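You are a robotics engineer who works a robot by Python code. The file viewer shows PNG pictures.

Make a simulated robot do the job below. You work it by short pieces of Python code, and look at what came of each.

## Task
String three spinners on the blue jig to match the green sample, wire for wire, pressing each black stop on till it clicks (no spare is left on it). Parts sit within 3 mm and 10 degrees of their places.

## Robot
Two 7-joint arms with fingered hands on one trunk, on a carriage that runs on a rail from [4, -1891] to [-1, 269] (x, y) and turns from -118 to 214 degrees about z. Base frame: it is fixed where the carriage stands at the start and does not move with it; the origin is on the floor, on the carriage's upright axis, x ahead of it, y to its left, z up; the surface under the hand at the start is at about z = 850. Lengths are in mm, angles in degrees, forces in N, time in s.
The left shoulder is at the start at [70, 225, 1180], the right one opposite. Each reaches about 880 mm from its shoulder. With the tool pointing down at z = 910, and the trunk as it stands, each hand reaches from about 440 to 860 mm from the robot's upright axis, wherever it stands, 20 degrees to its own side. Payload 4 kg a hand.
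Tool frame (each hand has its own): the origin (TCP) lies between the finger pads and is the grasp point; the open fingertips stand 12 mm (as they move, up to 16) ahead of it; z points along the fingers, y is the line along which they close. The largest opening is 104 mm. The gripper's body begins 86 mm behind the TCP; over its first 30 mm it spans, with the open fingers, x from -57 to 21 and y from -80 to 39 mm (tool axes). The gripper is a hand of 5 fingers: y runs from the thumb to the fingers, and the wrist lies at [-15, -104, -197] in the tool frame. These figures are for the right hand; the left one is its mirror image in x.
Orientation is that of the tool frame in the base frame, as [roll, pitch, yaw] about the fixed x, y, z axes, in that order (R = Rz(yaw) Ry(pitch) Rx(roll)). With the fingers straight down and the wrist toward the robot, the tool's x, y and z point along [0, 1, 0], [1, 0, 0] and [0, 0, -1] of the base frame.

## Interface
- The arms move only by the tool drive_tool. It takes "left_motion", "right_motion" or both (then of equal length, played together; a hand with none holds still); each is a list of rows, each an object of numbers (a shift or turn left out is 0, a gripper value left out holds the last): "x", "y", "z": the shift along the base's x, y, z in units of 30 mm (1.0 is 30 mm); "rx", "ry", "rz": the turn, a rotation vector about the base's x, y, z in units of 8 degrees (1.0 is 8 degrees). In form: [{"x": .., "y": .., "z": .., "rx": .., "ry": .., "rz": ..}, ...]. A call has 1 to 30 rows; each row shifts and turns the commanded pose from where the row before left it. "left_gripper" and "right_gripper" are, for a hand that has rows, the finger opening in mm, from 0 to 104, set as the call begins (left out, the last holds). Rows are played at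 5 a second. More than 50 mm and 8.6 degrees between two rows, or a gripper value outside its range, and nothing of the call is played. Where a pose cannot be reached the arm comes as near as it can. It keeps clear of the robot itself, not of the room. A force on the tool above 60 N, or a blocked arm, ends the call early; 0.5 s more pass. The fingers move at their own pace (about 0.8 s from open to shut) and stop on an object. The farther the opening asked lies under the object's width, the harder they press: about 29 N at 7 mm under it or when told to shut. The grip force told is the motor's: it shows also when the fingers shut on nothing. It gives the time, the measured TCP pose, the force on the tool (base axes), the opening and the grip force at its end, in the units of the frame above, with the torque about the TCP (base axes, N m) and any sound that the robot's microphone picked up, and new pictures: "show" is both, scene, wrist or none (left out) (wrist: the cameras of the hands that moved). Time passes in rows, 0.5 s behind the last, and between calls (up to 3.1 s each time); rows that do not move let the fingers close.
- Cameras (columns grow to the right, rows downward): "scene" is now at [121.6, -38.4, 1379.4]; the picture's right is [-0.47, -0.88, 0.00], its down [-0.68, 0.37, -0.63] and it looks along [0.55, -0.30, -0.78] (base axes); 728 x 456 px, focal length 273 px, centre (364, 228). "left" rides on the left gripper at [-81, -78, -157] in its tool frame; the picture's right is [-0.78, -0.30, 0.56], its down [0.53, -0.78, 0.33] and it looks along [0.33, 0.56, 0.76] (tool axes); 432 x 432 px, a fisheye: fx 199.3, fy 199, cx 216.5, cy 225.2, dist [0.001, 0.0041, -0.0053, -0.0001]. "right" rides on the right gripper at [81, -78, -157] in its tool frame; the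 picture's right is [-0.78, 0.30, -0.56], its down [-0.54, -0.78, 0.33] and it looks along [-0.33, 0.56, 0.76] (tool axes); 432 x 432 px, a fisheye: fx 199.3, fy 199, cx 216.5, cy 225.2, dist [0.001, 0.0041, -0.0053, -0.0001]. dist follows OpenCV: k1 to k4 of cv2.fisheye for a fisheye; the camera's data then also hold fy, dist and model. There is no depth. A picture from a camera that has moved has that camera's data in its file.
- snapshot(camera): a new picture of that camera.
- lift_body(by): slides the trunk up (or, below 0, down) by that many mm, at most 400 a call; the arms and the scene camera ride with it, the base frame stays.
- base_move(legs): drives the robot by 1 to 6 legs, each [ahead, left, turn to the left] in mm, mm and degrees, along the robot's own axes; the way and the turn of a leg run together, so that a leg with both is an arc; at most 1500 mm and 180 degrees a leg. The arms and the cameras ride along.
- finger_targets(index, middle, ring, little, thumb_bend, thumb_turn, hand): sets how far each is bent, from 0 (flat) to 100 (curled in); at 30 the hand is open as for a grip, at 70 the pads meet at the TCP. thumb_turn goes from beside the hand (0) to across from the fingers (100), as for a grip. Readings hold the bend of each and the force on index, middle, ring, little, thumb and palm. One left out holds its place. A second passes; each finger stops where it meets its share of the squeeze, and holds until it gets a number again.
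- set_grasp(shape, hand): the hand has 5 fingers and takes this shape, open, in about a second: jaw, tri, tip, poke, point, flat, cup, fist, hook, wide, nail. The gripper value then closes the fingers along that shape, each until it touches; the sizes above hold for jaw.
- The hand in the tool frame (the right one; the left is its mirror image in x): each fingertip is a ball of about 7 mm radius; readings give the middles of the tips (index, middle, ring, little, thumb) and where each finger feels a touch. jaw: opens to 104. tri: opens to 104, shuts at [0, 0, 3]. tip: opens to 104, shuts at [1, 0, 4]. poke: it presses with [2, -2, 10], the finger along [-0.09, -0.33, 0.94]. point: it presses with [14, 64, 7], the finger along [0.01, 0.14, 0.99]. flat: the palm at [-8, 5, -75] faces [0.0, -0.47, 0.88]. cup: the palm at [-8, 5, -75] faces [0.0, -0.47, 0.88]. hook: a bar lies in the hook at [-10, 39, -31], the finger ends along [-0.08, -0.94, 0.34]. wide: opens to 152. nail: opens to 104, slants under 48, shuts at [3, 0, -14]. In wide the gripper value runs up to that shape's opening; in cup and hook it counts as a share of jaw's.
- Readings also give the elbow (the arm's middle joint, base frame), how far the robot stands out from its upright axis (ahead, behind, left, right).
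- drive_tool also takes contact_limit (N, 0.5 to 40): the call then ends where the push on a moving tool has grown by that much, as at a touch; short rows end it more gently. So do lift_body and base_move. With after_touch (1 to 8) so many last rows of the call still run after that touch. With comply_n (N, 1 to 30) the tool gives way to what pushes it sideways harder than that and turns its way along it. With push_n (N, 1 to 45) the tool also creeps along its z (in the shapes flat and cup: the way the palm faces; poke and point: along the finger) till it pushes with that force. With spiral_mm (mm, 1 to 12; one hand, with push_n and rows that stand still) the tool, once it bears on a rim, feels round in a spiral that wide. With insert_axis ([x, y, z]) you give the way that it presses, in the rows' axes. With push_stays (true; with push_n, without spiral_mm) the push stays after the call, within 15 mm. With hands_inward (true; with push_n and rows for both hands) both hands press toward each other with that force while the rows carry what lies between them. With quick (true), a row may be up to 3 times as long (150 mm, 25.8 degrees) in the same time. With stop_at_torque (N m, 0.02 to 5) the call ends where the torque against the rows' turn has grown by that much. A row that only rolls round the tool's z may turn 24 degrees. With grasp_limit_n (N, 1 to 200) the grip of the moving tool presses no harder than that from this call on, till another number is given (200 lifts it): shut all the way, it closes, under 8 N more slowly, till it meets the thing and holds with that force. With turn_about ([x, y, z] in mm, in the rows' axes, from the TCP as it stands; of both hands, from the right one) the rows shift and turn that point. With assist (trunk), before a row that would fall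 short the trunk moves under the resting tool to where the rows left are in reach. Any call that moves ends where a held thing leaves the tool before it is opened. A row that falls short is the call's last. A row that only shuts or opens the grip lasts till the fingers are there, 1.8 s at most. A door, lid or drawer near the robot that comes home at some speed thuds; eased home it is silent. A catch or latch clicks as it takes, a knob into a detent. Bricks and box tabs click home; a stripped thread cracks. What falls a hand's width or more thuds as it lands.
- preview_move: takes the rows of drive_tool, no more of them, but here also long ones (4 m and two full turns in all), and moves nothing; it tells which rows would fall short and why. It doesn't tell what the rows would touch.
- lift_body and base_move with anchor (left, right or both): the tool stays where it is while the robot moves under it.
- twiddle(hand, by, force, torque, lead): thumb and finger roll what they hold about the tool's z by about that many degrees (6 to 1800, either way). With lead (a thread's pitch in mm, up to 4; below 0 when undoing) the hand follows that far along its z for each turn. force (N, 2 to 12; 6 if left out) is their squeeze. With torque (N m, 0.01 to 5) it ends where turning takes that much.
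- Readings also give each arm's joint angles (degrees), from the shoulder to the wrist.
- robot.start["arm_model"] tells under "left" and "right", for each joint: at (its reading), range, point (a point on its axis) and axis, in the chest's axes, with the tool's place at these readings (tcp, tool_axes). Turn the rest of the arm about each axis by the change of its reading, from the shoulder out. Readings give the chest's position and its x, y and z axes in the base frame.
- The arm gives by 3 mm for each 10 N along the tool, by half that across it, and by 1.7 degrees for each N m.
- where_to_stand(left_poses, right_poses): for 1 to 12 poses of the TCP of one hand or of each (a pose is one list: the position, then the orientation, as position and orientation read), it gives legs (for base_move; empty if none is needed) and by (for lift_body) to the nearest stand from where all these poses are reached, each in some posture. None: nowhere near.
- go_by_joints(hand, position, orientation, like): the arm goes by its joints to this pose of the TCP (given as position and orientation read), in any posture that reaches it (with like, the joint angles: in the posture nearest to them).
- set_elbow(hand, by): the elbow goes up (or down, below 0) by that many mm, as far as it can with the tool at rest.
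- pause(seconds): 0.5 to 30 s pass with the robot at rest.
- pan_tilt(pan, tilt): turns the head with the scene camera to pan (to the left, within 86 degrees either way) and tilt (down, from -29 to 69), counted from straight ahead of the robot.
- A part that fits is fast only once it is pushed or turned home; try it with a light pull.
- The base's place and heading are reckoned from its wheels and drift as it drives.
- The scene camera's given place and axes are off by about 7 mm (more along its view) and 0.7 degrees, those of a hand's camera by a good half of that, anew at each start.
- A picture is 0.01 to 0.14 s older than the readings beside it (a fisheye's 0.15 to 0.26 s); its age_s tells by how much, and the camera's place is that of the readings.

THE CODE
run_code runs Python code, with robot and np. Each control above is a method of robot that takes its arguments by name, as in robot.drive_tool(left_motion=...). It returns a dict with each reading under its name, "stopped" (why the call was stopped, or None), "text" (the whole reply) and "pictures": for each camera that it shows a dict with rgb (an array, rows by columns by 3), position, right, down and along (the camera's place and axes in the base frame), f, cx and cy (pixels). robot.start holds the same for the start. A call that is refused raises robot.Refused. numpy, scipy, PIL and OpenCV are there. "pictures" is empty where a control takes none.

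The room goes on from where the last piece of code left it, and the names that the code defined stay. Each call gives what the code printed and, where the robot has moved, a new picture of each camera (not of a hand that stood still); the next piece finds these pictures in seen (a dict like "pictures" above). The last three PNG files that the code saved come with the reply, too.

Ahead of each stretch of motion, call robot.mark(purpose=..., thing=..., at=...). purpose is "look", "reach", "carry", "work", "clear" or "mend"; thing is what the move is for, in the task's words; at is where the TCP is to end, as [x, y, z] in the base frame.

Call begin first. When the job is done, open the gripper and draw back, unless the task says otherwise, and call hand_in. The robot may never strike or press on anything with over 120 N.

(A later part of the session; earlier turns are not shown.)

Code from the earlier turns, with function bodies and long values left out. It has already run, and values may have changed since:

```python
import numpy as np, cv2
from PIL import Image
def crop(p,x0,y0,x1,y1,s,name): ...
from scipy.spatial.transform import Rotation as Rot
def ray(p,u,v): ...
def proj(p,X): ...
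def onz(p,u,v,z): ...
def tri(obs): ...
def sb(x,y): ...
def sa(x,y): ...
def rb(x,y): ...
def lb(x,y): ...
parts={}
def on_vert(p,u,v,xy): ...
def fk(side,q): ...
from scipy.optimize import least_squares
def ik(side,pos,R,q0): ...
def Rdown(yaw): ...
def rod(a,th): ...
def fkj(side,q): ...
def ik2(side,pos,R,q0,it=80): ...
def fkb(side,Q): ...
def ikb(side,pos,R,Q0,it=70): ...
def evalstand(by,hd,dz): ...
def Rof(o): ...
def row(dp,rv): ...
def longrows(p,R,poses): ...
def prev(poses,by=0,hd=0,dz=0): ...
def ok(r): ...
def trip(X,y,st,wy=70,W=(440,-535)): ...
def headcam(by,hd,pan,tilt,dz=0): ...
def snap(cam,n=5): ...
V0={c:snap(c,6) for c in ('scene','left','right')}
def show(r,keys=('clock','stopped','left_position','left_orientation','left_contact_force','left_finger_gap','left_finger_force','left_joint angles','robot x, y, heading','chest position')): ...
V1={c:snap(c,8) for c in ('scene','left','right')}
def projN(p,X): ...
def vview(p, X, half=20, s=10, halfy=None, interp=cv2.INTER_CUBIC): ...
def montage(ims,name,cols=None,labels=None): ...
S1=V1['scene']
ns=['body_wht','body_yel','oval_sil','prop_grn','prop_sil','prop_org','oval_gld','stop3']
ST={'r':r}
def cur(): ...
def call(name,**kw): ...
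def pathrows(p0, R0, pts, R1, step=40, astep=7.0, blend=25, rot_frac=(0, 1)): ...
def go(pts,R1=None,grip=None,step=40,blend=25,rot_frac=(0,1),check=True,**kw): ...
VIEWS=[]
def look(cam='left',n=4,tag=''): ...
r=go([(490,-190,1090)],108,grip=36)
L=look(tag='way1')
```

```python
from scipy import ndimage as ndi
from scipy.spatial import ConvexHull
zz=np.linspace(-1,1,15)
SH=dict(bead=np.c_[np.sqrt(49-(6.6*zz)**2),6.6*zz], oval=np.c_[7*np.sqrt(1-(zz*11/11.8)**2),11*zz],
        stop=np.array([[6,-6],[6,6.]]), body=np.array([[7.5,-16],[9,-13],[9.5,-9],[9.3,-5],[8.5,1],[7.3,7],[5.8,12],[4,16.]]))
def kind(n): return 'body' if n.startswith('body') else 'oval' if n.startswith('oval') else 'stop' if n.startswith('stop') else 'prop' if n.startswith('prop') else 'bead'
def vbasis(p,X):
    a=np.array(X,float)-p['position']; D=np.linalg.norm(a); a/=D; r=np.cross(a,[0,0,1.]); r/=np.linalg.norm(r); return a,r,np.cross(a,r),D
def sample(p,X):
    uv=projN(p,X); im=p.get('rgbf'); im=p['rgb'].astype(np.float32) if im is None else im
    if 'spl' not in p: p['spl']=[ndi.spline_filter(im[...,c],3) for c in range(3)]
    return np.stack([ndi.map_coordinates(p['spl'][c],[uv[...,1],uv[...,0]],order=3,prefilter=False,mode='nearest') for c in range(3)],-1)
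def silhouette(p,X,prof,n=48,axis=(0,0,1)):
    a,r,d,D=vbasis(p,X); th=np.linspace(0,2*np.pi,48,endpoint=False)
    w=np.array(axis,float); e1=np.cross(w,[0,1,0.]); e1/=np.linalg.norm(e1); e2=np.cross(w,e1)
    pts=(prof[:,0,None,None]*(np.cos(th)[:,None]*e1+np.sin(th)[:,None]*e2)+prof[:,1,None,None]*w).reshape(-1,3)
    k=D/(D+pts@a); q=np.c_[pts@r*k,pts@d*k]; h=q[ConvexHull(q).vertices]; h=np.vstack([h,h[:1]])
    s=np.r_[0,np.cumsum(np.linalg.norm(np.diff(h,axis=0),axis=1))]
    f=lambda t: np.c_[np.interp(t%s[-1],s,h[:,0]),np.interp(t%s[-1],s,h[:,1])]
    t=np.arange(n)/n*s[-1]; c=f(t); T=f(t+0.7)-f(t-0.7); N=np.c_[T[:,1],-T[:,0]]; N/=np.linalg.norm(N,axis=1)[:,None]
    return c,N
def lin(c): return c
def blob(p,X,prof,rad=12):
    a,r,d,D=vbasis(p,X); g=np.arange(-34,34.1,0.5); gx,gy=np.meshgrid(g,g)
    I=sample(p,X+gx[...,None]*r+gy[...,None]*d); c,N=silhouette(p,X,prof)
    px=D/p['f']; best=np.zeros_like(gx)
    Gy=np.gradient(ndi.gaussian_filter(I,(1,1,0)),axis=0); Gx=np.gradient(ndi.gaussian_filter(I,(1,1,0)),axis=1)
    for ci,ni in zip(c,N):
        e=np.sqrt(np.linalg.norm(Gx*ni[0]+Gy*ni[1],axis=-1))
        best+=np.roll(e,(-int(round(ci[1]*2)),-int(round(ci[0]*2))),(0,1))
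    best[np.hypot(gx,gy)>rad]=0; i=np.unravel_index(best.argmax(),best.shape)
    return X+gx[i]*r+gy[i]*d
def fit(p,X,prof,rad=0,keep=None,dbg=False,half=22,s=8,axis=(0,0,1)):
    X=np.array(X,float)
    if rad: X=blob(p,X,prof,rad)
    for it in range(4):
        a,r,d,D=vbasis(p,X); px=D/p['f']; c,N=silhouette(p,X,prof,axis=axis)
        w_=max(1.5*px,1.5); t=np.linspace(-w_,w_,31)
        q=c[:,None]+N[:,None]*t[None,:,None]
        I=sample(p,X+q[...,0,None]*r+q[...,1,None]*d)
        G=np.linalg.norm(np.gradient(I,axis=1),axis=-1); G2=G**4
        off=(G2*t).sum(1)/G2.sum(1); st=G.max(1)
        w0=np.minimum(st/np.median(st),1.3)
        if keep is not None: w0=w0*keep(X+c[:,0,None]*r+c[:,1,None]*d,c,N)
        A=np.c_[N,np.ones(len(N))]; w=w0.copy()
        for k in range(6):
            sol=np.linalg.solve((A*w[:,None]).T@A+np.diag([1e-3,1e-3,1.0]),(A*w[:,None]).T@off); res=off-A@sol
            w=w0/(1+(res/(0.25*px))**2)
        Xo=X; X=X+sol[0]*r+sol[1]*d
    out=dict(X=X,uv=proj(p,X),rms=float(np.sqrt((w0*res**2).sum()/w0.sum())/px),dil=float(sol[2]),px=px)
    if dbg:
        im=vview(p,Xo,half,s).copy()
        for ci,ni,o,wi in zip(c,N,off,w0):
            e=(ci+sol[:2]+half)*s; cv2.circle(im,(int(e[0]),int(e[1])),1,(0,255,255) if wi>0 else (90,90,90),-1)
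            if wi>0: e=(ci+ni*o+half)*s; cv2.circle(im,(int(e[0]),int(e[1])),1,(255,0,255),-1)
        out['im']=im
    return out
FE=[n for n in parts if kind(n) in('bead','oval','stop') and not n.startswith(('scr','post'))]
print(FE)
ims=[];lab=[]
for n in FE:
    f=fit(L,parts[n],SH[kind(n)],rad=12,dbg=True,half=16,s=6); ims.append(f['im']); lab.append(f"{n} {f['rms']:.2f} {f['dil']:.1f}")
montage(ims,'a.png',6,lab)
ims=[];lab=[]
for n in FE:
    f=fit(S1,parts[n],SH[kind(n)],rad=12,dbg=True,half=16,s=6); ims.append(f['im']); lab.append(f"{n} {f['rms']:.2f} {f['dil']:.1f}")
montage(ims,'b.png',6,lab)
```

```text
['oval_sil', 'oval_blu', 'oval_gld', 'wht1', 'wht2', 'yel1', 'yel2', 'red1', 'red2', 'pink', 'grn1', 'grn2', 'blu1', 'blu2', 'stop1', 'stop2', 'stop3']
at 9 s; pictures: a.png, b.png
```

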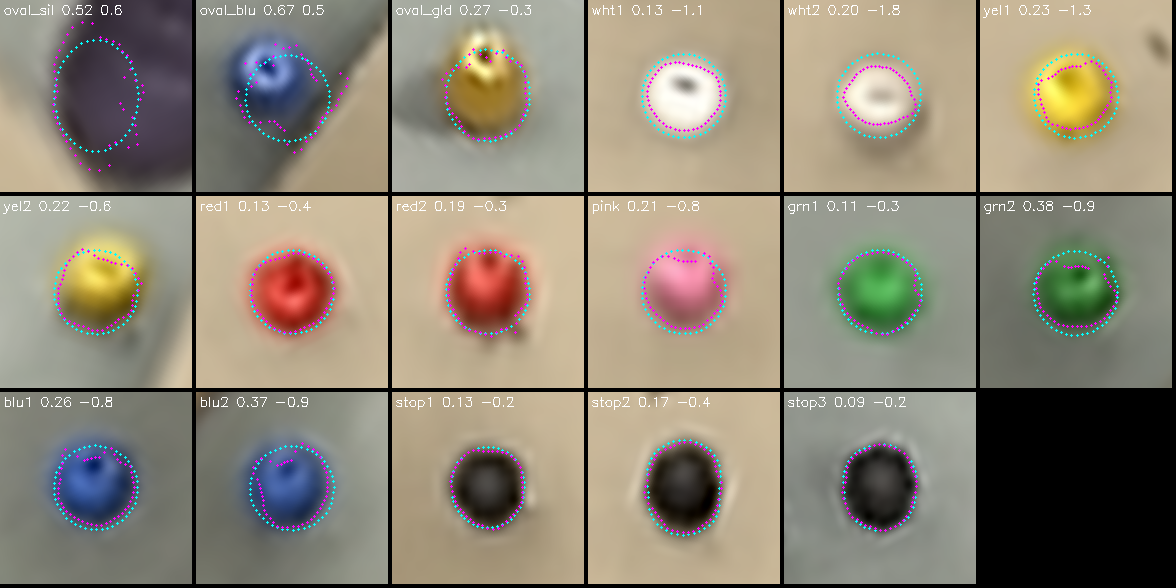

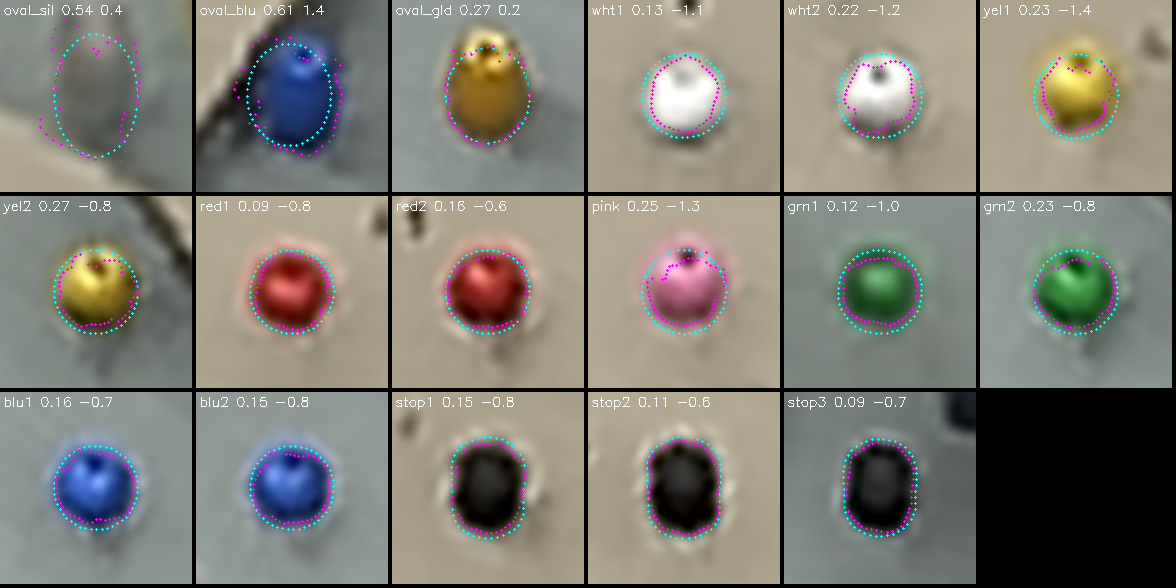

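```python
SH['bead']=np.c_[np.sqrt(6.6**2-(6.3*zz)**2),6.3*zz]
GOOD=['wht1','wht2','yel1','yel2','red1','red2','pink','grn1','grn2','blu1','blu2','stop1','stop2','stop3']
CAL={c:np.zeros(6) for c in('left','right','scene')}   # mount error in camera axes: mm, deg
ODO={0:np.zeros(3),1:np.zeros(3)}                      # stand -> world (world = stand 1 frame)
for i,p in enumerate(VIEWS): p['stand']=0 if p['tag']=='start' else 1; p['obs']={}; p['dv']=np.zeros(6)
def corr(p,cal=None,odo=None,dv=None):
    cal=CAL[p['cam']] if cal is None else cal; odo=ODO[p['stand']] if odo is None else odo; dv=p.get('dv',np.zeros(6)) if dv is None else dv
    Rc=np.array([p['right'],p['down'],p['along']]).T; U,_,Vt=np.linalg.svd(Rc); Rc=U@Vt
    pos=np.array(p['position'])+Rc@cal[:3]; Rc=Rc@cv2.Rodrigues(np.radians(cal[3:]))[0]
    # pose noise about the TCP (hands) or the camera
    piv=np.array(p['r'][p['cam']+'_position']) if p['cam']!='scene' else pos
    Rn=cv2.Rodrigues(np.radians(dv[3:]))[0]; pos=piv+Rn@(pos-piv)+dv[:3]; Rc=Rn@Rc
    Rz=rod([0,0,1],np.radians(odo[2])); c0=np.array([450,-300,0.]); pos=c0+Rz@(pos-c0)+[odo[0],odo[1],0]; Rc=Rz@Rc
    q=dict(p); q.update(position=pos,right=Rc[:,0],down=Rc[:,1],along=Rc[:,2]); return q
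def prep(p):
    im=p['rgbf']; p['spl']=[ndi.spline_filter(im[...,c],3) for c in range(3)]
def detect(p,names,rad=12,maxrms=0.33,skip=(),dbg=None):
    if 'spl' not in p: prep(p)
    q=corr(p); ims=[];lab=[]
    for n in names:
        if n in skip: continue
        uv=proj(q,parts[n]); H,W=p['rgb'].shape[:2]
        if p['cam']!='scene' and np.hypot(uv[0]-216,uv[1]-225)>205 or not(8<uv[0]<W-8 and 8<uv[1]<H-8): continue
        f=fit(q,parts[n],SH[kind(n)],rad=rad,dbg=bool(dbg),half=14,s=5)
        good=f['rms']<maxrms
        if good: p['obs'][n]=f['uv']
        else: p['obs'].pop(n,None)
        if dbg: ims.append(f['im']); lab.append(f"{n} {f['rms']:.2f}"+('' if good else ' X'))
    return ims,lab
ims=[];lab=[]
for p in VIEWS:
    a,b=detect(p,GOOD,dbg=True); ims+=a; lab+=b; print(p['cam'],p['tag'],len(a),list(p['obs']))
montage(ims,'a.png',10,lab)
```

```text
scene start 14 ['wht1', 'wht2', 'yel1', 'yel2', 'red2', 'pink', 'grn1', 'grn2', 'blu1', 'blu2', 'stop1', 'stop2', 'stop3']
left start 12 ['wht1', 'wht2', 'yel1', 'yel2', 'red1', 'red2', 'pink', 'grn1', 'grn2', 'blu2', 'stop1', 'stop2']
right start 11 ['wht1', 'wht2', 'yel1', 'red1', 'pink', 'grn1', 'grn2', 'blu1', 'stop1', 'stop2', 'stop3']
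scene stand1 14 ['wht1', 'wht2', 'yel1', 'yel2', 'red1', 'red2', 'pink', 'grn1', 'blu1', 'blu2', 'stop1', 'stop2', 'stop3']
left stand1 14 ['wht1', 'wht2', 'yel2', 'red1', 'red2', 'pink', 'grn1', 'grn2', 'blu1', 'blu2', 'stop1', 'stop2', 'stop3']
right stand1 1 ['grn1']
left way1 14 ['wht1', 'wht2', 'yel1', 'yel2', 'red1', 'red2', 'pink', 'grn1', 'blu1', 'stop1', 'stop2', 'stop3']
at 9 s; pictures: a.png
```

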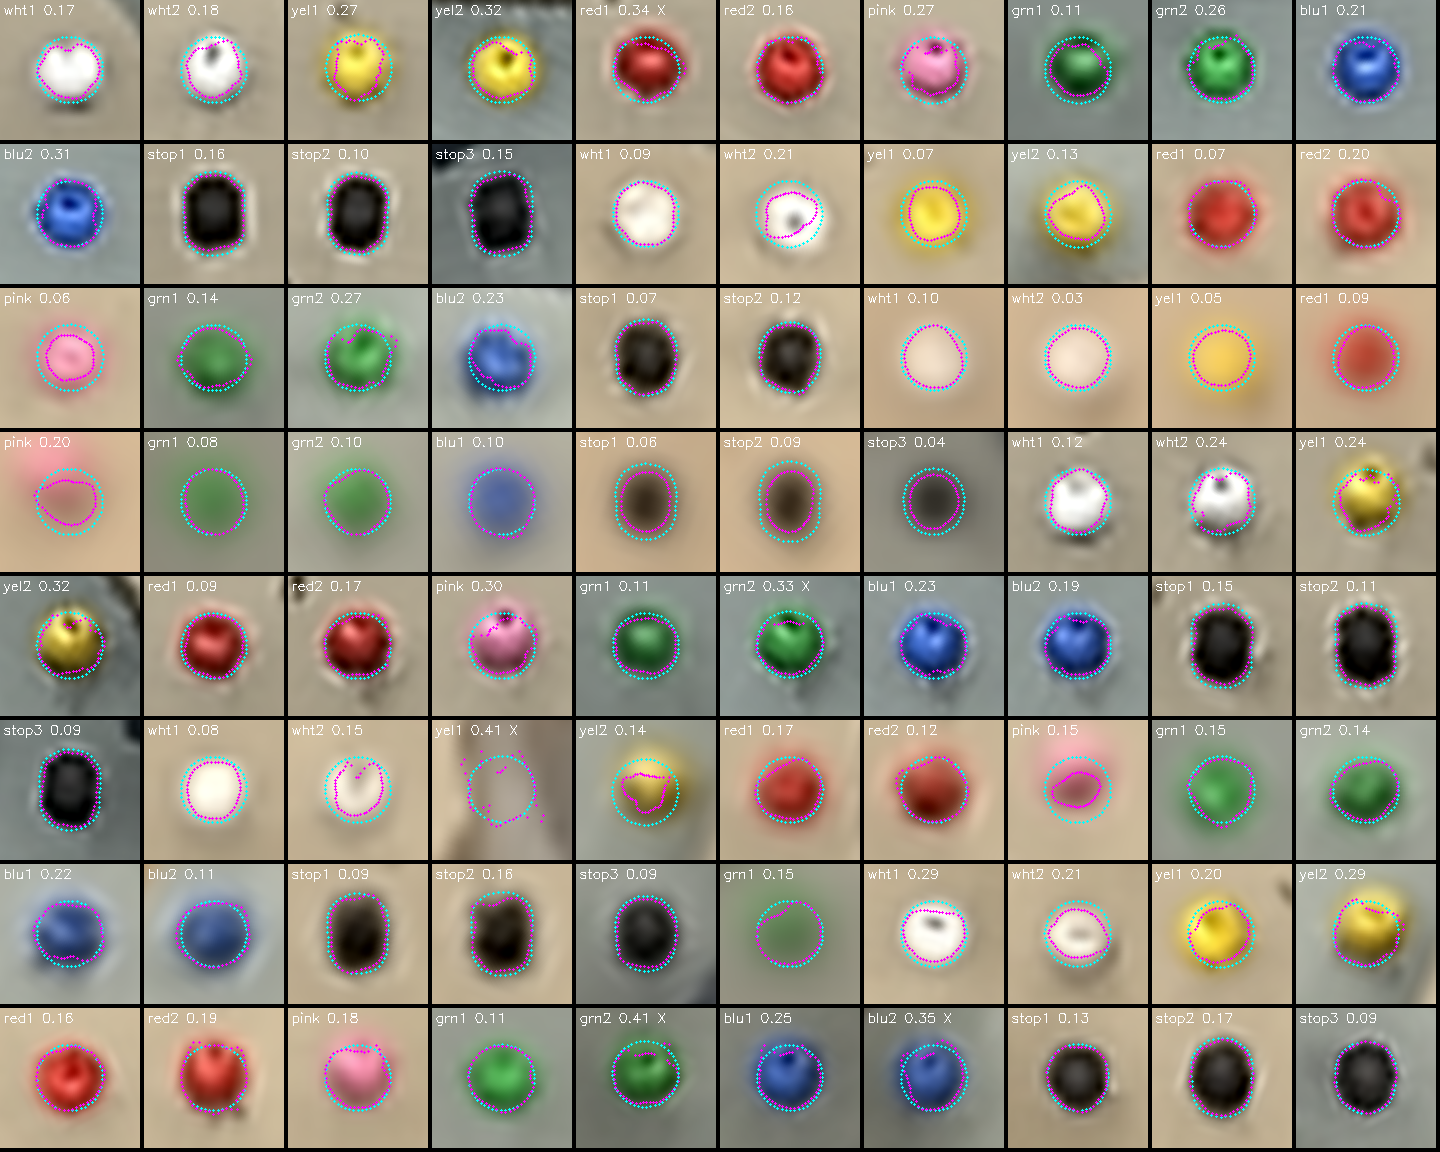

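```python
def chroma(I):
    Y=I@np.array([0.299,0.587,0.114]); return Y,np.stack([(I[...,2]-Y)*0.564,(I[...,0]-Y)*0.713],-1)
def ccent(p,X,prof,dbg=False):
    X=np.array(X,float)
    for it in range(3):
        a,r,d,D=vbasis(p,X); px=D/p['f']; c,N=silhouette(p,X,prof); h=np.abs(c).max()+3.5*px+1
        g=np.linspace(-h,h,71); gx,gy=np.meshgrid(g,g); I=sample(p,X+gx[...,None]*r+gy[...,None]*d)
        sd=((np.stack([gx,gy],-1)[:,:,None]-c)*N).sum(-1).max(-1)
        Y,C=chroma(I); Ys=ndi.gaussian_filter(Y,1.0*px/(g[1]-g[0])); Cn=C/(Ys[...,None]+25)
        bg=np.median(Cn[(sd>2.2*px)&(sd<3.4*px)],0); fg=np.median(Cn[sd<-0.8*px],0); u=fg-bg
        al=(Cn-bg)@u/(u@u); w=np.clip((al-0.2)/0.4,0,1)*(sd<2.4*px); w[sd<-1.5*px-0.5]=1
        X=X+(w*gx).sum()/w.sum()*r+(w*gy).sum()/w.sum()*d
    return dict(X=X,uv=proj(p,X),con=np.linalg.norm(u),area=w.sum()*(g[1]-g[0])**2)
def redetect(p,mode):
    q=corr(p); p.setdefault('obs_e',dict(p['obs']))
    for n,uv in p['obs_e'].items():
        if mode=='chroma' and n[:3] in('yel','red','pin','grn','blu'):
            o,d=ray(q,*uv); X=o+d*np.linalg.norm(parts[n]-o); p['obs'][n]=ccent(q,X,SH['bead'])['uv']
        else: p['obs'][n]=uv
ONB={'wht1','wht2','yel1','red1','red2','pink','stop1','stop2'}
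SIG=dict(left=0.25,right=0.35,scene=0.25)
def BA(views,verbose=True,extra=None):
    names=sorted({n for p in views for n in p['obs']}); cams=list(CAL); stands=[s for s in ODO if s!=1]
    x0=np.r_[np.concatenate([CAL[c] for c in cams]),np.concatenate([ODO[s] for s in stands]),np.concatenate([p['dv'] for p in views]),np.concatenate([parts[n] for n in names]),ZZ]
    def unpack(x):
        i=0; cal={c:x[6*k:6*k+6] for k,c in enumerate(cams)}; i=18
        odo={s:x[i+3*k:i+3*k+3] for k,s in enumerate(stands)}; odo[1]=np.zeros(3); i+=3*len(stands)
        dv=x[i:i+6*len(views)].reshape(-1,6); i+=6*len(views)
        return cal,odo,dv,dict(zip(names,x[i:-2].reshape(-1,3))),x[-2:]
    def f(x,full=False):
        cal,odo,dv,pt,z=unpack(x); R=[]; det=[]
        for p,d in zip(views,dv):
            if p['obs']:
                q=corr(p,cal[p['cam']],odo[p['stand']],d); ns=list(p['obs'])
                e=projN(q,np.array([pt[n] for n in ns]))-np.array([p['obs'][n] for n in ns]); det.append((p,ns,e))
                sg=np.array([SIG[p['cam']]*(1.8 if n[:3] in('wht','pin') else 1) for n in ns])[:,None]
                e=e/sg; m=np.linalg.norm(e,axis=1)[:,None]; R.append((e/np.sqrt(np.sqrt(1+(m/2)**2))).ravel())
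            R.append(d/np.array([.3,.3,.3,.07,.07,.07]))
        for c in cams: R.append(cal[c]/(np.array([4,4,7,.5,.5,.5]) if c=='scene' else np.array([3,3,4,.3,.3,.3])))
        for s in stands: R.append(odo[s]/np.array([5,8,.6]))
        for n in names:
            if kind(n)=='bead' and n in GOOD: R.append([(pt[n][2]-z[1 if n in ONB else 0])/0.1])
        R.append((z-[857,869])/20)
        if extra: R.append(extra(cal,odo,pt,z))
        return det if full else np.concatenate(R)
    s=least_squares(f,x0,x_scale=1.0); cal,odo,dv,pt,z=unpack(s.x)
    CAL.update(cal); ODO.update(odo); parts.update(pt); ZZ[:]=z
    for p,d in zip(views,dv): p['dv']=d
    cov=np.linalg.pinv(s.jac.T@s.jac); sd=np.sqrt(np.diag(cov))
    if verbose:
        with np.printoptions(precision=2):
            print('cost',2*s.cost,len(s.fun)-len(x0),'Z',ZZ,sd[-2:])
            for k,c in enumerate(cams): print(c,CAL[c],sd[6*k:6*k+6])
            print(ODO)
            for p,ns,e in f(s.x,True): print(p['cam'],p['tag'],len(ns),'rms',np.sqrt((e**2).mean()).round(2),p['dv'],[(n,float(np.linalg.norm(x).round(1))) for n,x in zip(ns,e) if np.linalg.norm(x)>0.7])
ZZ=np.array([857.,869.])
VIEWS[4]['obs'].pop('pink',None); VIEWS[2]['obs'].pop('pink',None)
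BA(VIEWS)
for p in VIEWS: redetect(p,'chroma')
BA(VIEWS)
for n in GOOD: print(n,parts[n])
```

```text
cost 69.27698458101933 115 Z [855.54 868.58] [3.21 3.22]
left [ 0.54  2.76  4.25 -0.19  0.08  0.  ] [2.01 1.94 2.53 0.12 0.16 0.15]
right [ 3.1  -2.59  0.54  0.09  0.41  0.01] [2.3  2.3  2.65 0.21 0.22 0.18]
scene [ 4.91 -0.72 -3.25  0.    0.11 -0.21] [2.05 2.26 2.35 0.15 0.17 0.17]
{0: array([1.27, 0.91, 0.07]), 1: array([0., 0., 0.])}
scene start 13 rms 0.24 [-0.01  0.02 -0.04  0.02  0.02 -0.  ] [('wht1', 0.9)]
left start 12 rms 0.31 [-0.03 -0.03 -0.13  0.02  0.01 -0.  ] [('wht2', 1.1)]
right start 10 rms 0.24 [ 0.04  0.01  0.05  0.01 -0.02 -0.  ] []
scene stand1 13 rms 0.18 [ 0.02 -0.04  0.05 -0.01 -0.04  0.  ] []
left stand1 12 rms 0.19 [-0.05 -0.13 -0.09 -0.06  0.01  0.01] []
right stand1 1 rms 0.17 [-0.01 -0.03 -0.03 -0.03  0.01 -0.  ] []
left way1 12 rms 0.3 [ 0.03  0.19  0.19  0.05 -0.01 -0.  ] [('wht2', 1.1)]
cost 28.55842782272988 115 Z [858.44 870.65] [3.15 3.17]
left [ 0.93  3.26  3.35 -0.18  0.16 -0.01] [2.   1.92 2.51 0.12 0.15 0.15]
right [ 2.67 -2.43  1.19  0.01  0.37 -0.03] [2.29 2.3  2.62 0.21 0.21 0.18]
scene [ 5.7  -2.06 -2.61 -0.14  0.12 -0.21] [2.02 2.24 2.33 0.15 0.17 0.16]
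{0: array([ 1.4 , -0.03,  0.03]), 1: array([0., 0., 0.])}
scene start 13 rms 0.13 [-0.02 -0.    0.01  0.01  0.01 -0.01] []
left start 12 rms 0.21 [-0.02 -0.02 -0.07  0.01  0.01 -0.  ] [('wht2', 0.9)]
right start 10 rms 0.12 [ 0.05  0.03  0.06  0.02 -0.03 -0.01] []
scene stand1 13 rms 0.08 [ 0.03 -0.01 -0.   -0.   -0.02  0.01] []
left stand1 12 rms 0.11 [-0.06 -0.05 -0.05 -0.03  0.02  0.01] []
right stand1 1 rms 0.34 [-0.02 -0.04 -0.05 -0.04  0.02 -0.  ] []
left way1 12 rms 0.21 [ 0.04  0.1   0.09  0.02 -0.02 -0.  ] [('wht2', 1.0)]
wht1 [ 547.7 -289.2  870.7]
wht2 [437.7 -89.6 870.7]
yel1 [ 555.  -163.6  870.6]
yel2 [341.6 -37.4 858.4]
red1 [ 489.1 -219.6  870.6]
red2 [393.1 -22.2 870.6]
pink [452.8 -53.8 870.6]
grn1 [ 743.7 -360.3  858.4]
grn2 [ 332.9 -141.7  858.4]
blu1 [ 322.2 -190.2  858.4]
blu2 [ 314.4 -106.5  858.4]
stop1 [ 449.2 -243.   869.3]
stop2 [ 401.4 -128.6  869. ]
stop3 [ 390.  -361.4  857.5]
at 9 s; pictures: none, as the robot has not moved
```

```python
def toolcam(p,cal=None):
    # camera in the tool frame
    q=corr(p,cal,np.zeros(3),np.zeros(6)); T=np.array(p['r']['left_position']); R=Rof(p['r']['left_orientation'])
    return q,T,R
for p in VIEWS:
    if p['cam']=='left':
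        T=np.array(p['r']['left_position']); R=Rof(p['r']['left_orientation'])
        with np.printoptions(precision=4): print(R.T@(p['position']-T),R.T@p['right'],R.T@p['along'])
def overlay(p,pts,half=25,s=10,centre=None):
    q=corr(p); X=np.array(centre if centre is not None else np.mean([x[0] for x in pts],0)); im=vview(q,X,half,s).copy(); a,r,d,D=vbasis(q,X)
    for Y,rad in pts:
        v=np.array(Y)-q['position']; k=D/(v@a); cv2.circle(im,(int((v@r*k+half)*s*8),int((v@d*k+half)*s*8)),int(rad*k*s*8),(0,255,0),1,cv2.LINE_AA,3)
    return im
def tipsW(p):
    T=np.array(p['r']['left_position']); R=Rof(p['r']['left_orientation']); F=np.array(p['r']['left_fingertips'])
    return T+R@F[0],T+R@F[4]
ims=[]
for p in (VIEWS[4],VIEWS[6]):
    for t in tipsW(p): ims.append(overlay(p,[(t,7)],25,10))
montage(ims,'a.png',2)
```

```text
[ -81.1  -77.9 -158.3] [-0.7754 -0.2963  0.5577] [0.3345 0.5563 0.7607]
[ -80.4687  -77.5288 -158.3   ] [-0.7762 -0.2961  0.5567] [0.3334 0.5567 0.7609]
[ -80.9973  -77.411  -158.6834] [-0.777  -0.2943  0.5564] [0.335  0.555  0.7614]
at 9 s; pictures: a.png
```

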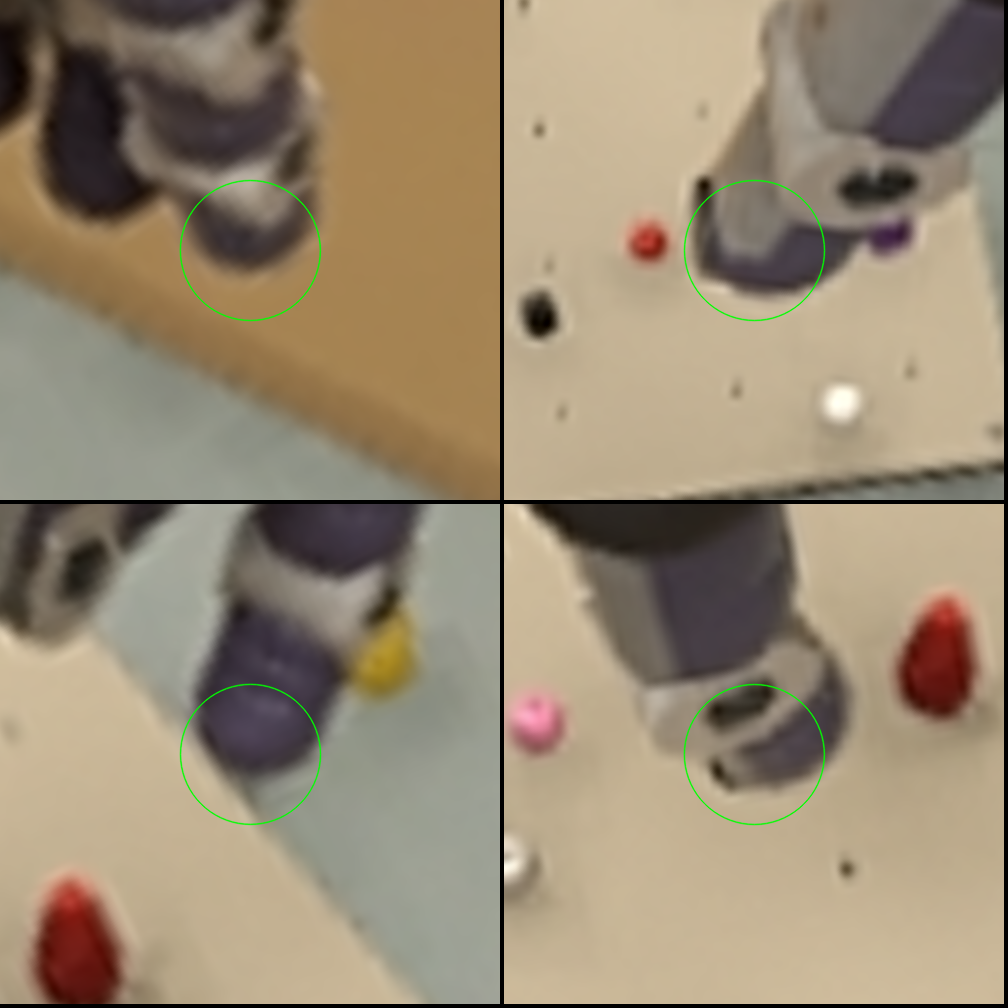

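```python
S2=look('scene',6,'way1'); S2['stand']=1; S2['obs']={}; S2['dv']=np.zeros(6)
ims=[]
for p in (VIEWS[0],VIEWS[3],S2):
    T=np.array(p['r']['left_position']); R=Rof(p['r']['left_orientation']); F=np.array(p['r']['left_fingertips'])
    sh=np.r_[ODO[p['stand']][:2],0]
    ims.append(overlay(p,[(T+R@f+sh,7) for f in F],60,4,centre=T+[0,0,10]))
montage(ims,'a.png',3)
```

```text
at 9 s; pictures: a.png
```

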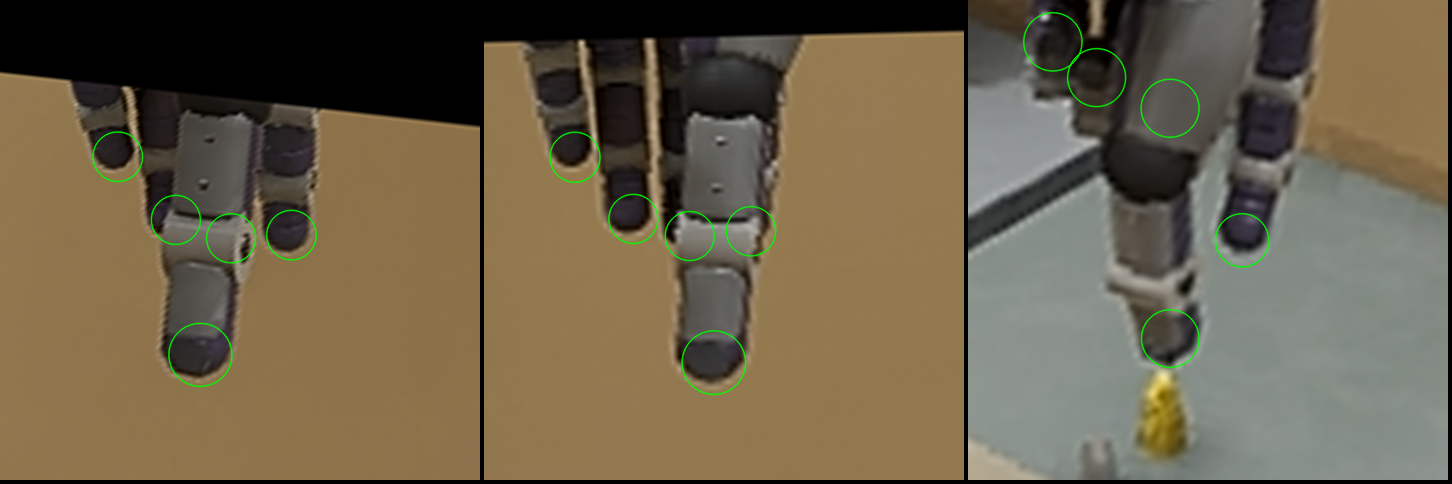

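```python
def ex(cal,odo,pt,z): return np.array([(z[0]-856.4)/0.8])
BA(VIEWS,extra=ex)
ims=[];lab=[]
for n in ['body_red','body_pur','body_yel','body_wht']:
    ob=[]
    for p in (VIEWS[0],VIEWS[1],VIEWS[3],VIEWS[6]):
        if n=='body_yel' and p is VIEWS[6]: ims.append(np.zeros((10,10,3),np.uint8)); lab.append(''); continue
        q=corr(p); f=fit(q,parts[n],SH['body'],rad=9,dbg=True,half=22,s=6); ims.append(f['im']); lab.append(f"{n} {f['rms']:.2f} {f['dil']:.1f}"); ob.append((q,*f['uv']))
    X,e=tri(ob); print(n,X,e); parts[n]=X
montage(ims,'a.png',4,lab)
```

```text
cost 28.94778664303218 116 Z [856.52 868.74] [0.78 0.93]
left [ 1.31  3.32  4.62 -0.19  0.17 -0.01] [1.9  1.92 1.47 0.12 0.15 0.15]
right [ 2.49 -2.27  2.08 -0.01  0.39 -0.05] [2.27 2.29 2.19 0.2  0.21 0.17]
scene [ 5.62 -1.45 -1.83 -0.15  0.13 -0.22] [2.02 2.02 1.96 0.15 0.17 0.16]
{0: array([1.43, 0.55, 0.03]), 1: array([0., 0., 0.])}
scene start 13 rms 0.13 [-0.03 -0.    0.01  0.01  0.02 -0.01] []
left start 12 rms 0.21 [-0.02 -0.03 -0.07  0.01  0.01 -0.  ] [('wht2', 0.9)]
right start 10 rms 0.12 [ 0.05  0.03  0.06  0.02 -0.03 -0.  ] []
scene stand1 13 rms 0.08 [ 0.03 -0.01 -0.   -0.   -0.02  0.01] []
left stand1 12 rms 0.11 [-0.05 -0.06 -0.04 -0.03  0.02  0.01] []
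right stand1 1 rms 0.35 [-0.02 -0.04 -0.05 -0.04  0.02 -0.  ] []
left way1 12 rms 0.21 [ 0.03  0.11  0.07  0.02 -0.02 -0.  ] [('wht2', 1.0)]
body_red [550.4 -65.9 875.4] [0.4, 0.2, 0.4, 0.2]
body_pur [ 574.1 -221.3  875.4] [0.3, 0.4, 0.1, 0.3]
body_yel [665.7 -22.6 861.9] [0.7, 0.4, 0.4]
body_wht [407.6  88.8 862.9] [0.4, 1.0, 0.5, 0.4]
at 9 s; pictures: a.png
```

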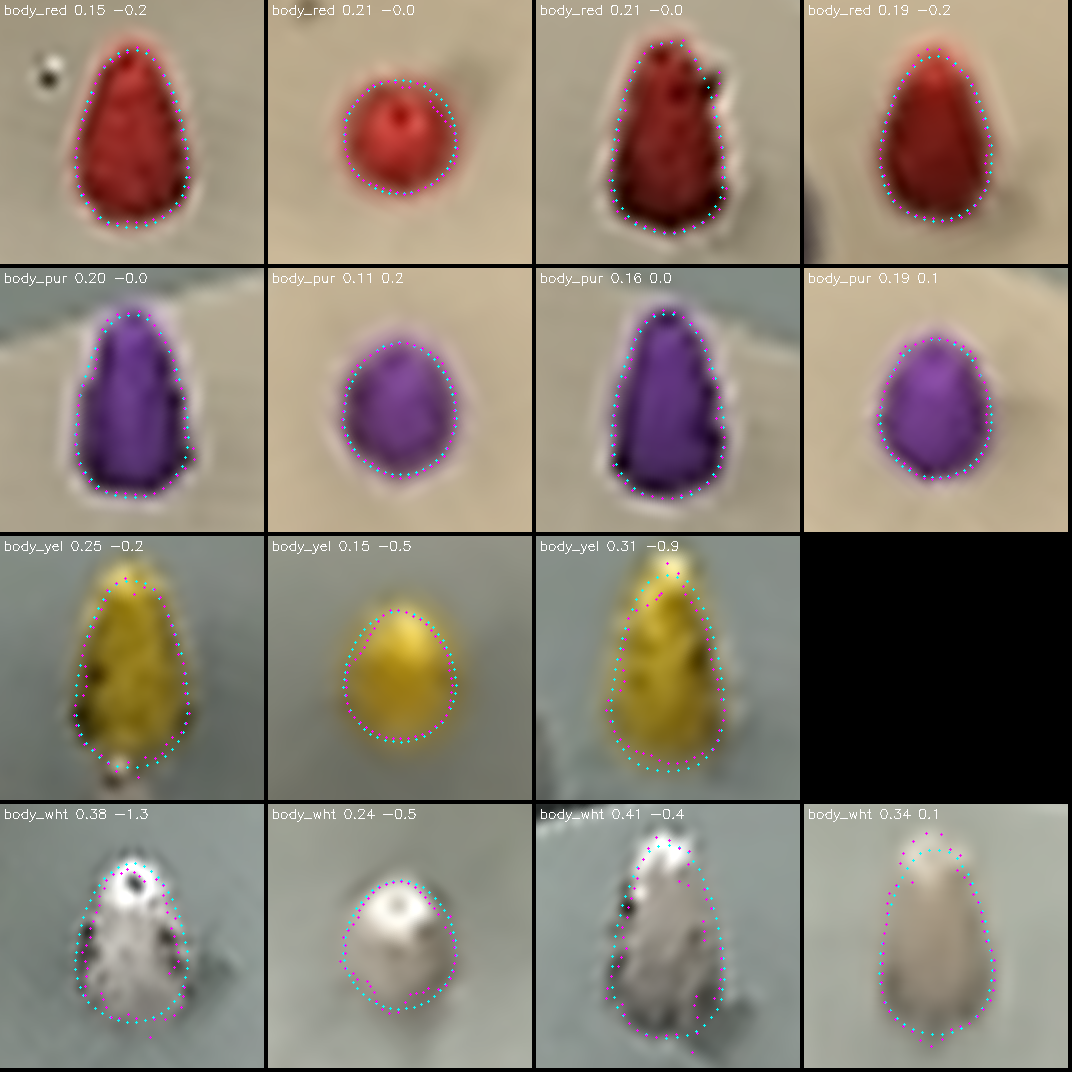

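```python
STAND=1
def look(cam='left',n=4,tag='',keep=True):
    p=snap(cam,n); p.update(cam=cam,tag=tag,r=ST['r'],stand=STAND,obs={},dv=np.zeros(6)); prep(p)
    if keep: VIEWS.append(p)
    return p
def detect2(p,names,rad=5,dbg=True):
    q=corr(p); ims=[];lab=[]
    for n in names:
        uv=proj(q,parts[n]); H,W=p['rgb'].shape[:2]
        if p['cam']!='scene' and np.hypot(uv[0]-216,uv[1]-225)>200 or not(10<uv[0]<W-10 and 10<uv[1]<H-10): continue
        if p['cam']=='left' and handmask(uv): continue
        try:
            if n[:3] in('yel','red','pin','grn','blu'):
                f=ccent(q,parts[n],SH['bead']); good=f['con']>0.05 and 100<f['area']<260; txt=f"{f['area']:.0f}"
            else:
                f=fit(q,parts[n],SH[kind(n)],rad=rad); good=f['rms']<0.3 and n[:3]!='wht'; txt=f"{f['rms']:.2f}"
        except Exception as e: continue
        good=good and np.linalg.norm(f['X']-parts[n])<5
        if good: p['obs'][n]=f['uv']
        if dbg: ims.append(overlay(p,[(f['X'],7.5)],14,5,centre=parts[n])); lab.append(f"{n} {txt}"+('' if good else ' X'))
    return ims,lab
HM=np.array([(0,235),(55,235),(140,172),(175,175),(225,230),(243,270),(240,298),(190,313),(140,295),(108,345),(100,380),(60,400),(0,330)],np.float32)
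def handmask(uv): return cv2.pointPolygonTest(HM,(float(uv[0]),float(uv[1])),True)>-4
r=go([(415,60,975),(407.6,88.8,945)],124)
L=look(tag='hov_wb')
ims,lab=detect2(L,GOOD); montage(ims,'b.png',7,lab)
BA(VIEWS,extra=ex)
q=corr(L); f=fit(q,parts['body_wht'],SH['body'],rad=5,dbg=True,half=25,s=10)
montage([f['im'],vview(q,parts['body_wht'],25,10)],'a.png'); print(f['X'],f['rms'])
```

```text
{'clock': 11.3, 'stopped': None, 'left_position': [408.1, 90.6, 946.4], 'left_orientation': [-179.8, -0.1, 124.5], 'left_contact_force': [-0.1, -0.2, -0.7], 'left_finger_gap': 34.5, 'left_finger_force': 0.0, 'left_joint angles': [82.1, 94.7, -88.9, 107.9, -119.4, 57.1, -129.3], 'robot x, y, heading': [0.8, -514.6, 6.8], 'chest position': [1.4, -508.9, 1180.0]}
cost 38.48765371936379 122 Z [856.29 868.44] [0.77 0.92]
left [ 0.28  3.28  2.7  -0.23  0.11 -0.09] [1.81 1.9  1.24 0.1  0.14 0.14]
right [ 3.86 -1.97  0.41  0.02  0.42 -0.1 ] [2.23 2.29 2.08 0.2  0.21 0.17]
scene [ 6.07 -1.81 -4.97 -0.18  0.08 -0.31] [1.9  2.02 1.47 0.14 0.16 0.14]
{0: array([0.78, 1.86, 0.06]), 1: array([0., 0., 0.])}
scene start 13 rms 0.13 [-0.05 -0.04  0.01 -0.01  0.03 -0.02] []
left start 12 rms 0.22 [ 0.    0.02 -0.02  0.02 -0.   -0.01] [('wht2', 1.0)]
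right start 10 rms 0.13 [ 0.05  0.02  0.07  0.02 -0.03  0.  ] []
scene stand1 13 rms 0.11 [ 0.02  0.03  0.01  0.02 -0.01  0.03] []
left stand1 12 rms 0.12 [-0.01 -0.15 -0.05 -0.06  0.01  0.01] []
right stand1 1 rms 0.35 [-0.01 -0.04 -0.04 -0.04  0.02 -0.  ] []
left way1 12 rms 0.23 [-0.09  0.3  -0.03  0.06  0.01  0.  ] [('wht2', 1.0)]
left hov_wb 3 rms 0.31 [ 0.09 -0.13  0.08 -0.02 -0.01  0.01] [('pink', 0.8)]
[404.6  88.7 862.6] 0.47529884766350244
at 11 s; pictures: scene, left, b.png, a.png
```

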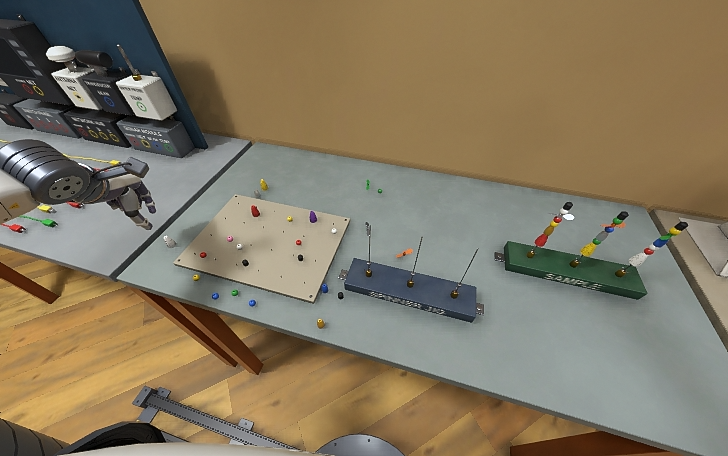

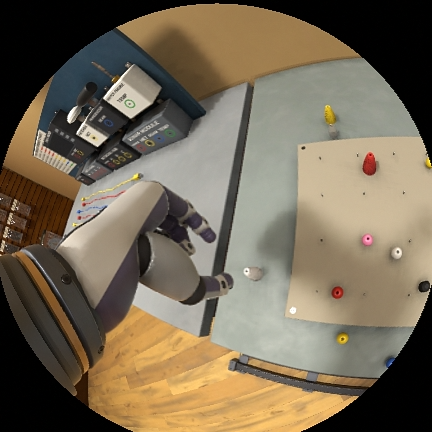

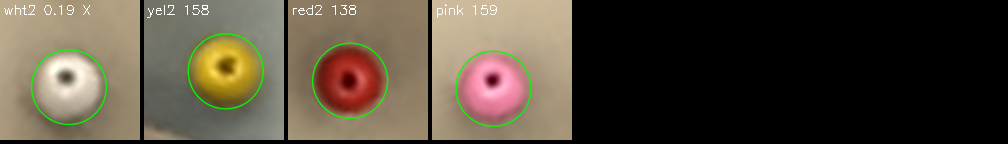

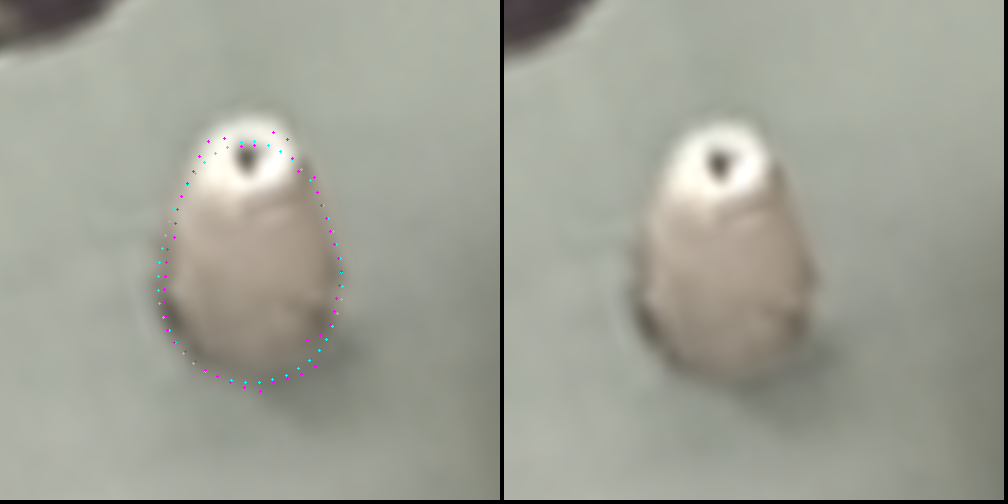

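```python
def hole(q,X,rad=3.0,dbg=False):
    X=np.array(X,float); a,r,d,D=vbasis(q,X); px=D/q['f']; g=np.arange(-9,9.01,0.1); gx,gy=np.meshgrid(g,g)
    I=sample(q,X+gx[...,None]*r+gy[...,None]*d); Y=np.log(np.maximum(I@np.array([0.299,0.587,0.114]),1)+15)
    s=max(0.7,0.45*px)/0.1; Dg=ndi.gaussian_filter(Y,s*2.2)-ndi.gaussian_filter(Y,s); Dg[np.hypot(gx,gy)>rad]=-9
    i=np.unravel_index(Dg.argmax(),Dg.shape); Xn=X+gx[i]*r+gy[i]*d
    return dict(X=Xn,uv=proj(q,Xn),s=Dg[i])
for n,vs,z in (('body_wht',(0,1,8),882),('body_red',(1,8,0),894)):
    ob=[]
    for k in vs:
        q=corr(VIEWS[k]); h=hole(q,[*(parts[n][:2]-[2,0]),z],4.5); ob.append((q,*h['uv'])); print(n,k,h)
    print(tri(ob))
for n in ('red2','yel2','pink','wht2'):
    q=corr(L); h=hole(q,parts[n]+[0,0,6],3); o,d=ray(q,*h['uv']); print(n,parts[n],onz(q,*h['uv'],parts[n][2]+6))
ims=[]
for n in ('body_red','body_yel','oval_sil'):
    q=corr(L); f=fit(q,parts[n],SH[kind(n)],rad=5,dbg=True,half=22,s=10); ims.append(f['im'])
montage(ims,'a.png')
```

```text
body_wht 0 {'X': array([404.7,  90.1, 881.8]), 'uv': array([228.5, 316.1]), 's': np.float64(0.27796787366941444)}
body_wht 1 {'X': array([410. ,  88.6, 881.3]), 'uv': array([297.2, 347. ]), 's': np.float64(0.037767377559428716)}
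body_wht 8 {'X': array([404.4,  89.3, 882.1]), 'uv': array([246.1, 270.8]), 's': np.float64(0.2718455364239283)}
(array([407.3,  91.3, 876.2]), [0.6, 2.3, 2.6])
body_red 1 {'X': array([547.9, -70. , 894. ]), 'uv': array([330.4, 272.5]), 's': np.float64(0.14685277784750195)}
body_red 8 {'X': array([547.6, -62.5, 892.6]), 'uv': array([369.9, 154.4]), 's': np.float64(0.4468846239179882)}
body_red 0 {'X': array([548.6, -63. , 894. ]), 'uv': array([283., 229.]), 's': np.float64(0.2514196344115369)}
(array([548.7, -65.3, 892.2]), [4.8, 2.6, 2.5])
red2 [391.8 -19.6 868.4] [391.5 -19.4 874.4]
yel2 [340.2 -35.1 856.3] [340.7 -34.9 862.3]
pink [451.6 -51.  868.4] [450.8 -50.2 874.4]
wht2 [436.9 -87.4 868.5] [436.7 -86.5 874.5]
at 11 s; pictures: a.png
```

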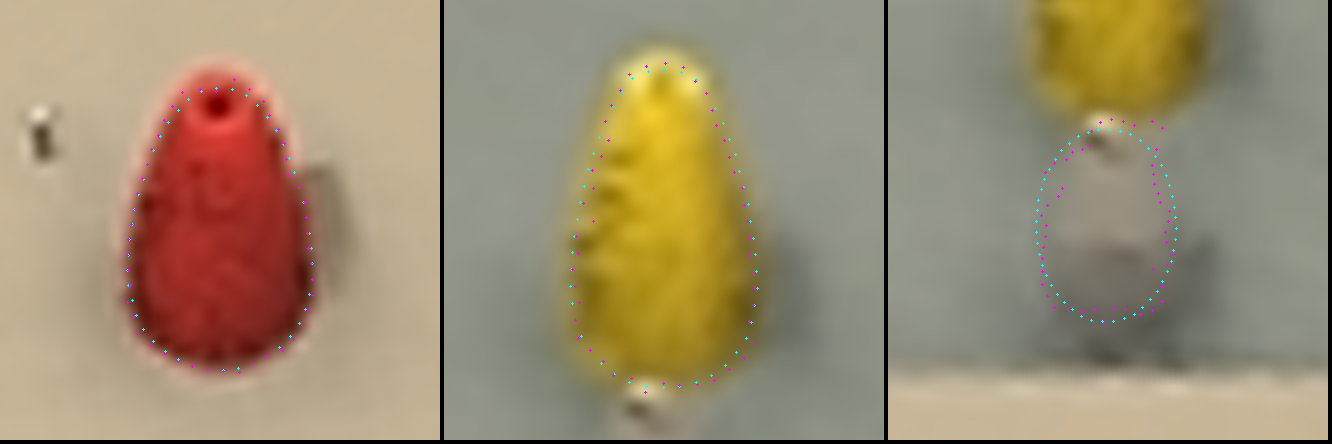

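```python
S3=look('scene',6,'hov_wb')
def sph(r): t=np.linspace(-np.pi/2,np.pi/2,15); return np.c_[r*np.cos(t),r*np.sin(t)]
ims=[];lab=[];FT=[]
for k,fs in ((0,(0,3,4)),(3,(2,3,4)),(7,(0,4)),(9,(0,4)),(4,(0,)),(6,(0,)),(8,(0,))):
    p=VIEWS[k]; q=corr(p); T=np.array(p['r']['left_position']); R=Rof(p['r']['left_orientation']); F=np.array(p['r']['left_fingertips'])
    od=ODO[p['stand']]; c0=np.array([450,-300,0.])
    for j in fs:
        X=T+R@F[j]; X=c0+rod([0,0,1],np.radians(od[2]))@(X-c0)+[od[0],od[1],0]
        f=fit(q,X+[0,0,2.5],sph(6 if j<4 else 7),keep=lambda W,c,N:(N[:,1]>-0.15)*1.0,dbg=True,half=16,s=7)
        a,r_,d,D=vbasis(q,X); e=f['X']-X
        ims.append(f['im']); lab.append(f"{k} f{j} {e@r_:.1f} {e@d:.1f} {f['dil']:.1f}"); FT.append((k,j,f['uv']))
        print(k,p['cam'],j,'lat %.2f down %.2f dil %.2f'%(e@r_,e@d,f['dil']),'r in tool',(R.T@r_).round(2)*10)
montage(ims,'a.png',5,lab)
```

```text
0 scene 0 lat -2.64 down -2.23 dil 0.47 r in tool [-9.9  1.1  0. ]
0 scene 3 lat -2.37 down -3.27 dil 0.15 r in tool [-9.8  2.1  0. ]
0 scene 4 lat -2.05 down -3.18 dil 0.70 r in tool [-9.9  1.6  0. ]
3 scene 2 lat -1.86 down -3.36 dil 0.67 r in tool [-10.    0.8   0. ]
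3 scene 3 lat -1.34 down -4.31 dil 0.17 r in tool [-9.9  1.1  0. ]
3 scene 4 lat -0.78 down -3.92 dil 0.67 r in tool [-10.    0.3   0. ]
7 scene 0 lat -0.60 down -3.08 dil 0.50 r in tool [-9.3  3.6  0. ]
7 scene 4 lat -1.94 down -0.87 dil 0.34 r in tool [-9.2  3.9  0. ]
9 scene 0 lat 0.07 down -1.97 dil 0.59 r in tool [-8.8  4.8 -0. ]
9 scene 4 lat -1.66 down -0.60 dil 0.59 r in tool [-8.6  5.2 -0. ]
4 left 0 lat -0.78 down -4.88 dil 0.28 r in tool [-8.8  4.7  0. ]
6 left 0 lat 0.14 down -4.54 dil 0.41 r in tool [-8.  6.  0.]
8 left 0 lat 0.67 down -2.34 dil 0.44 r in tool [-8.   6.1 -0. ]
at 11 s; pictures: a.png
```

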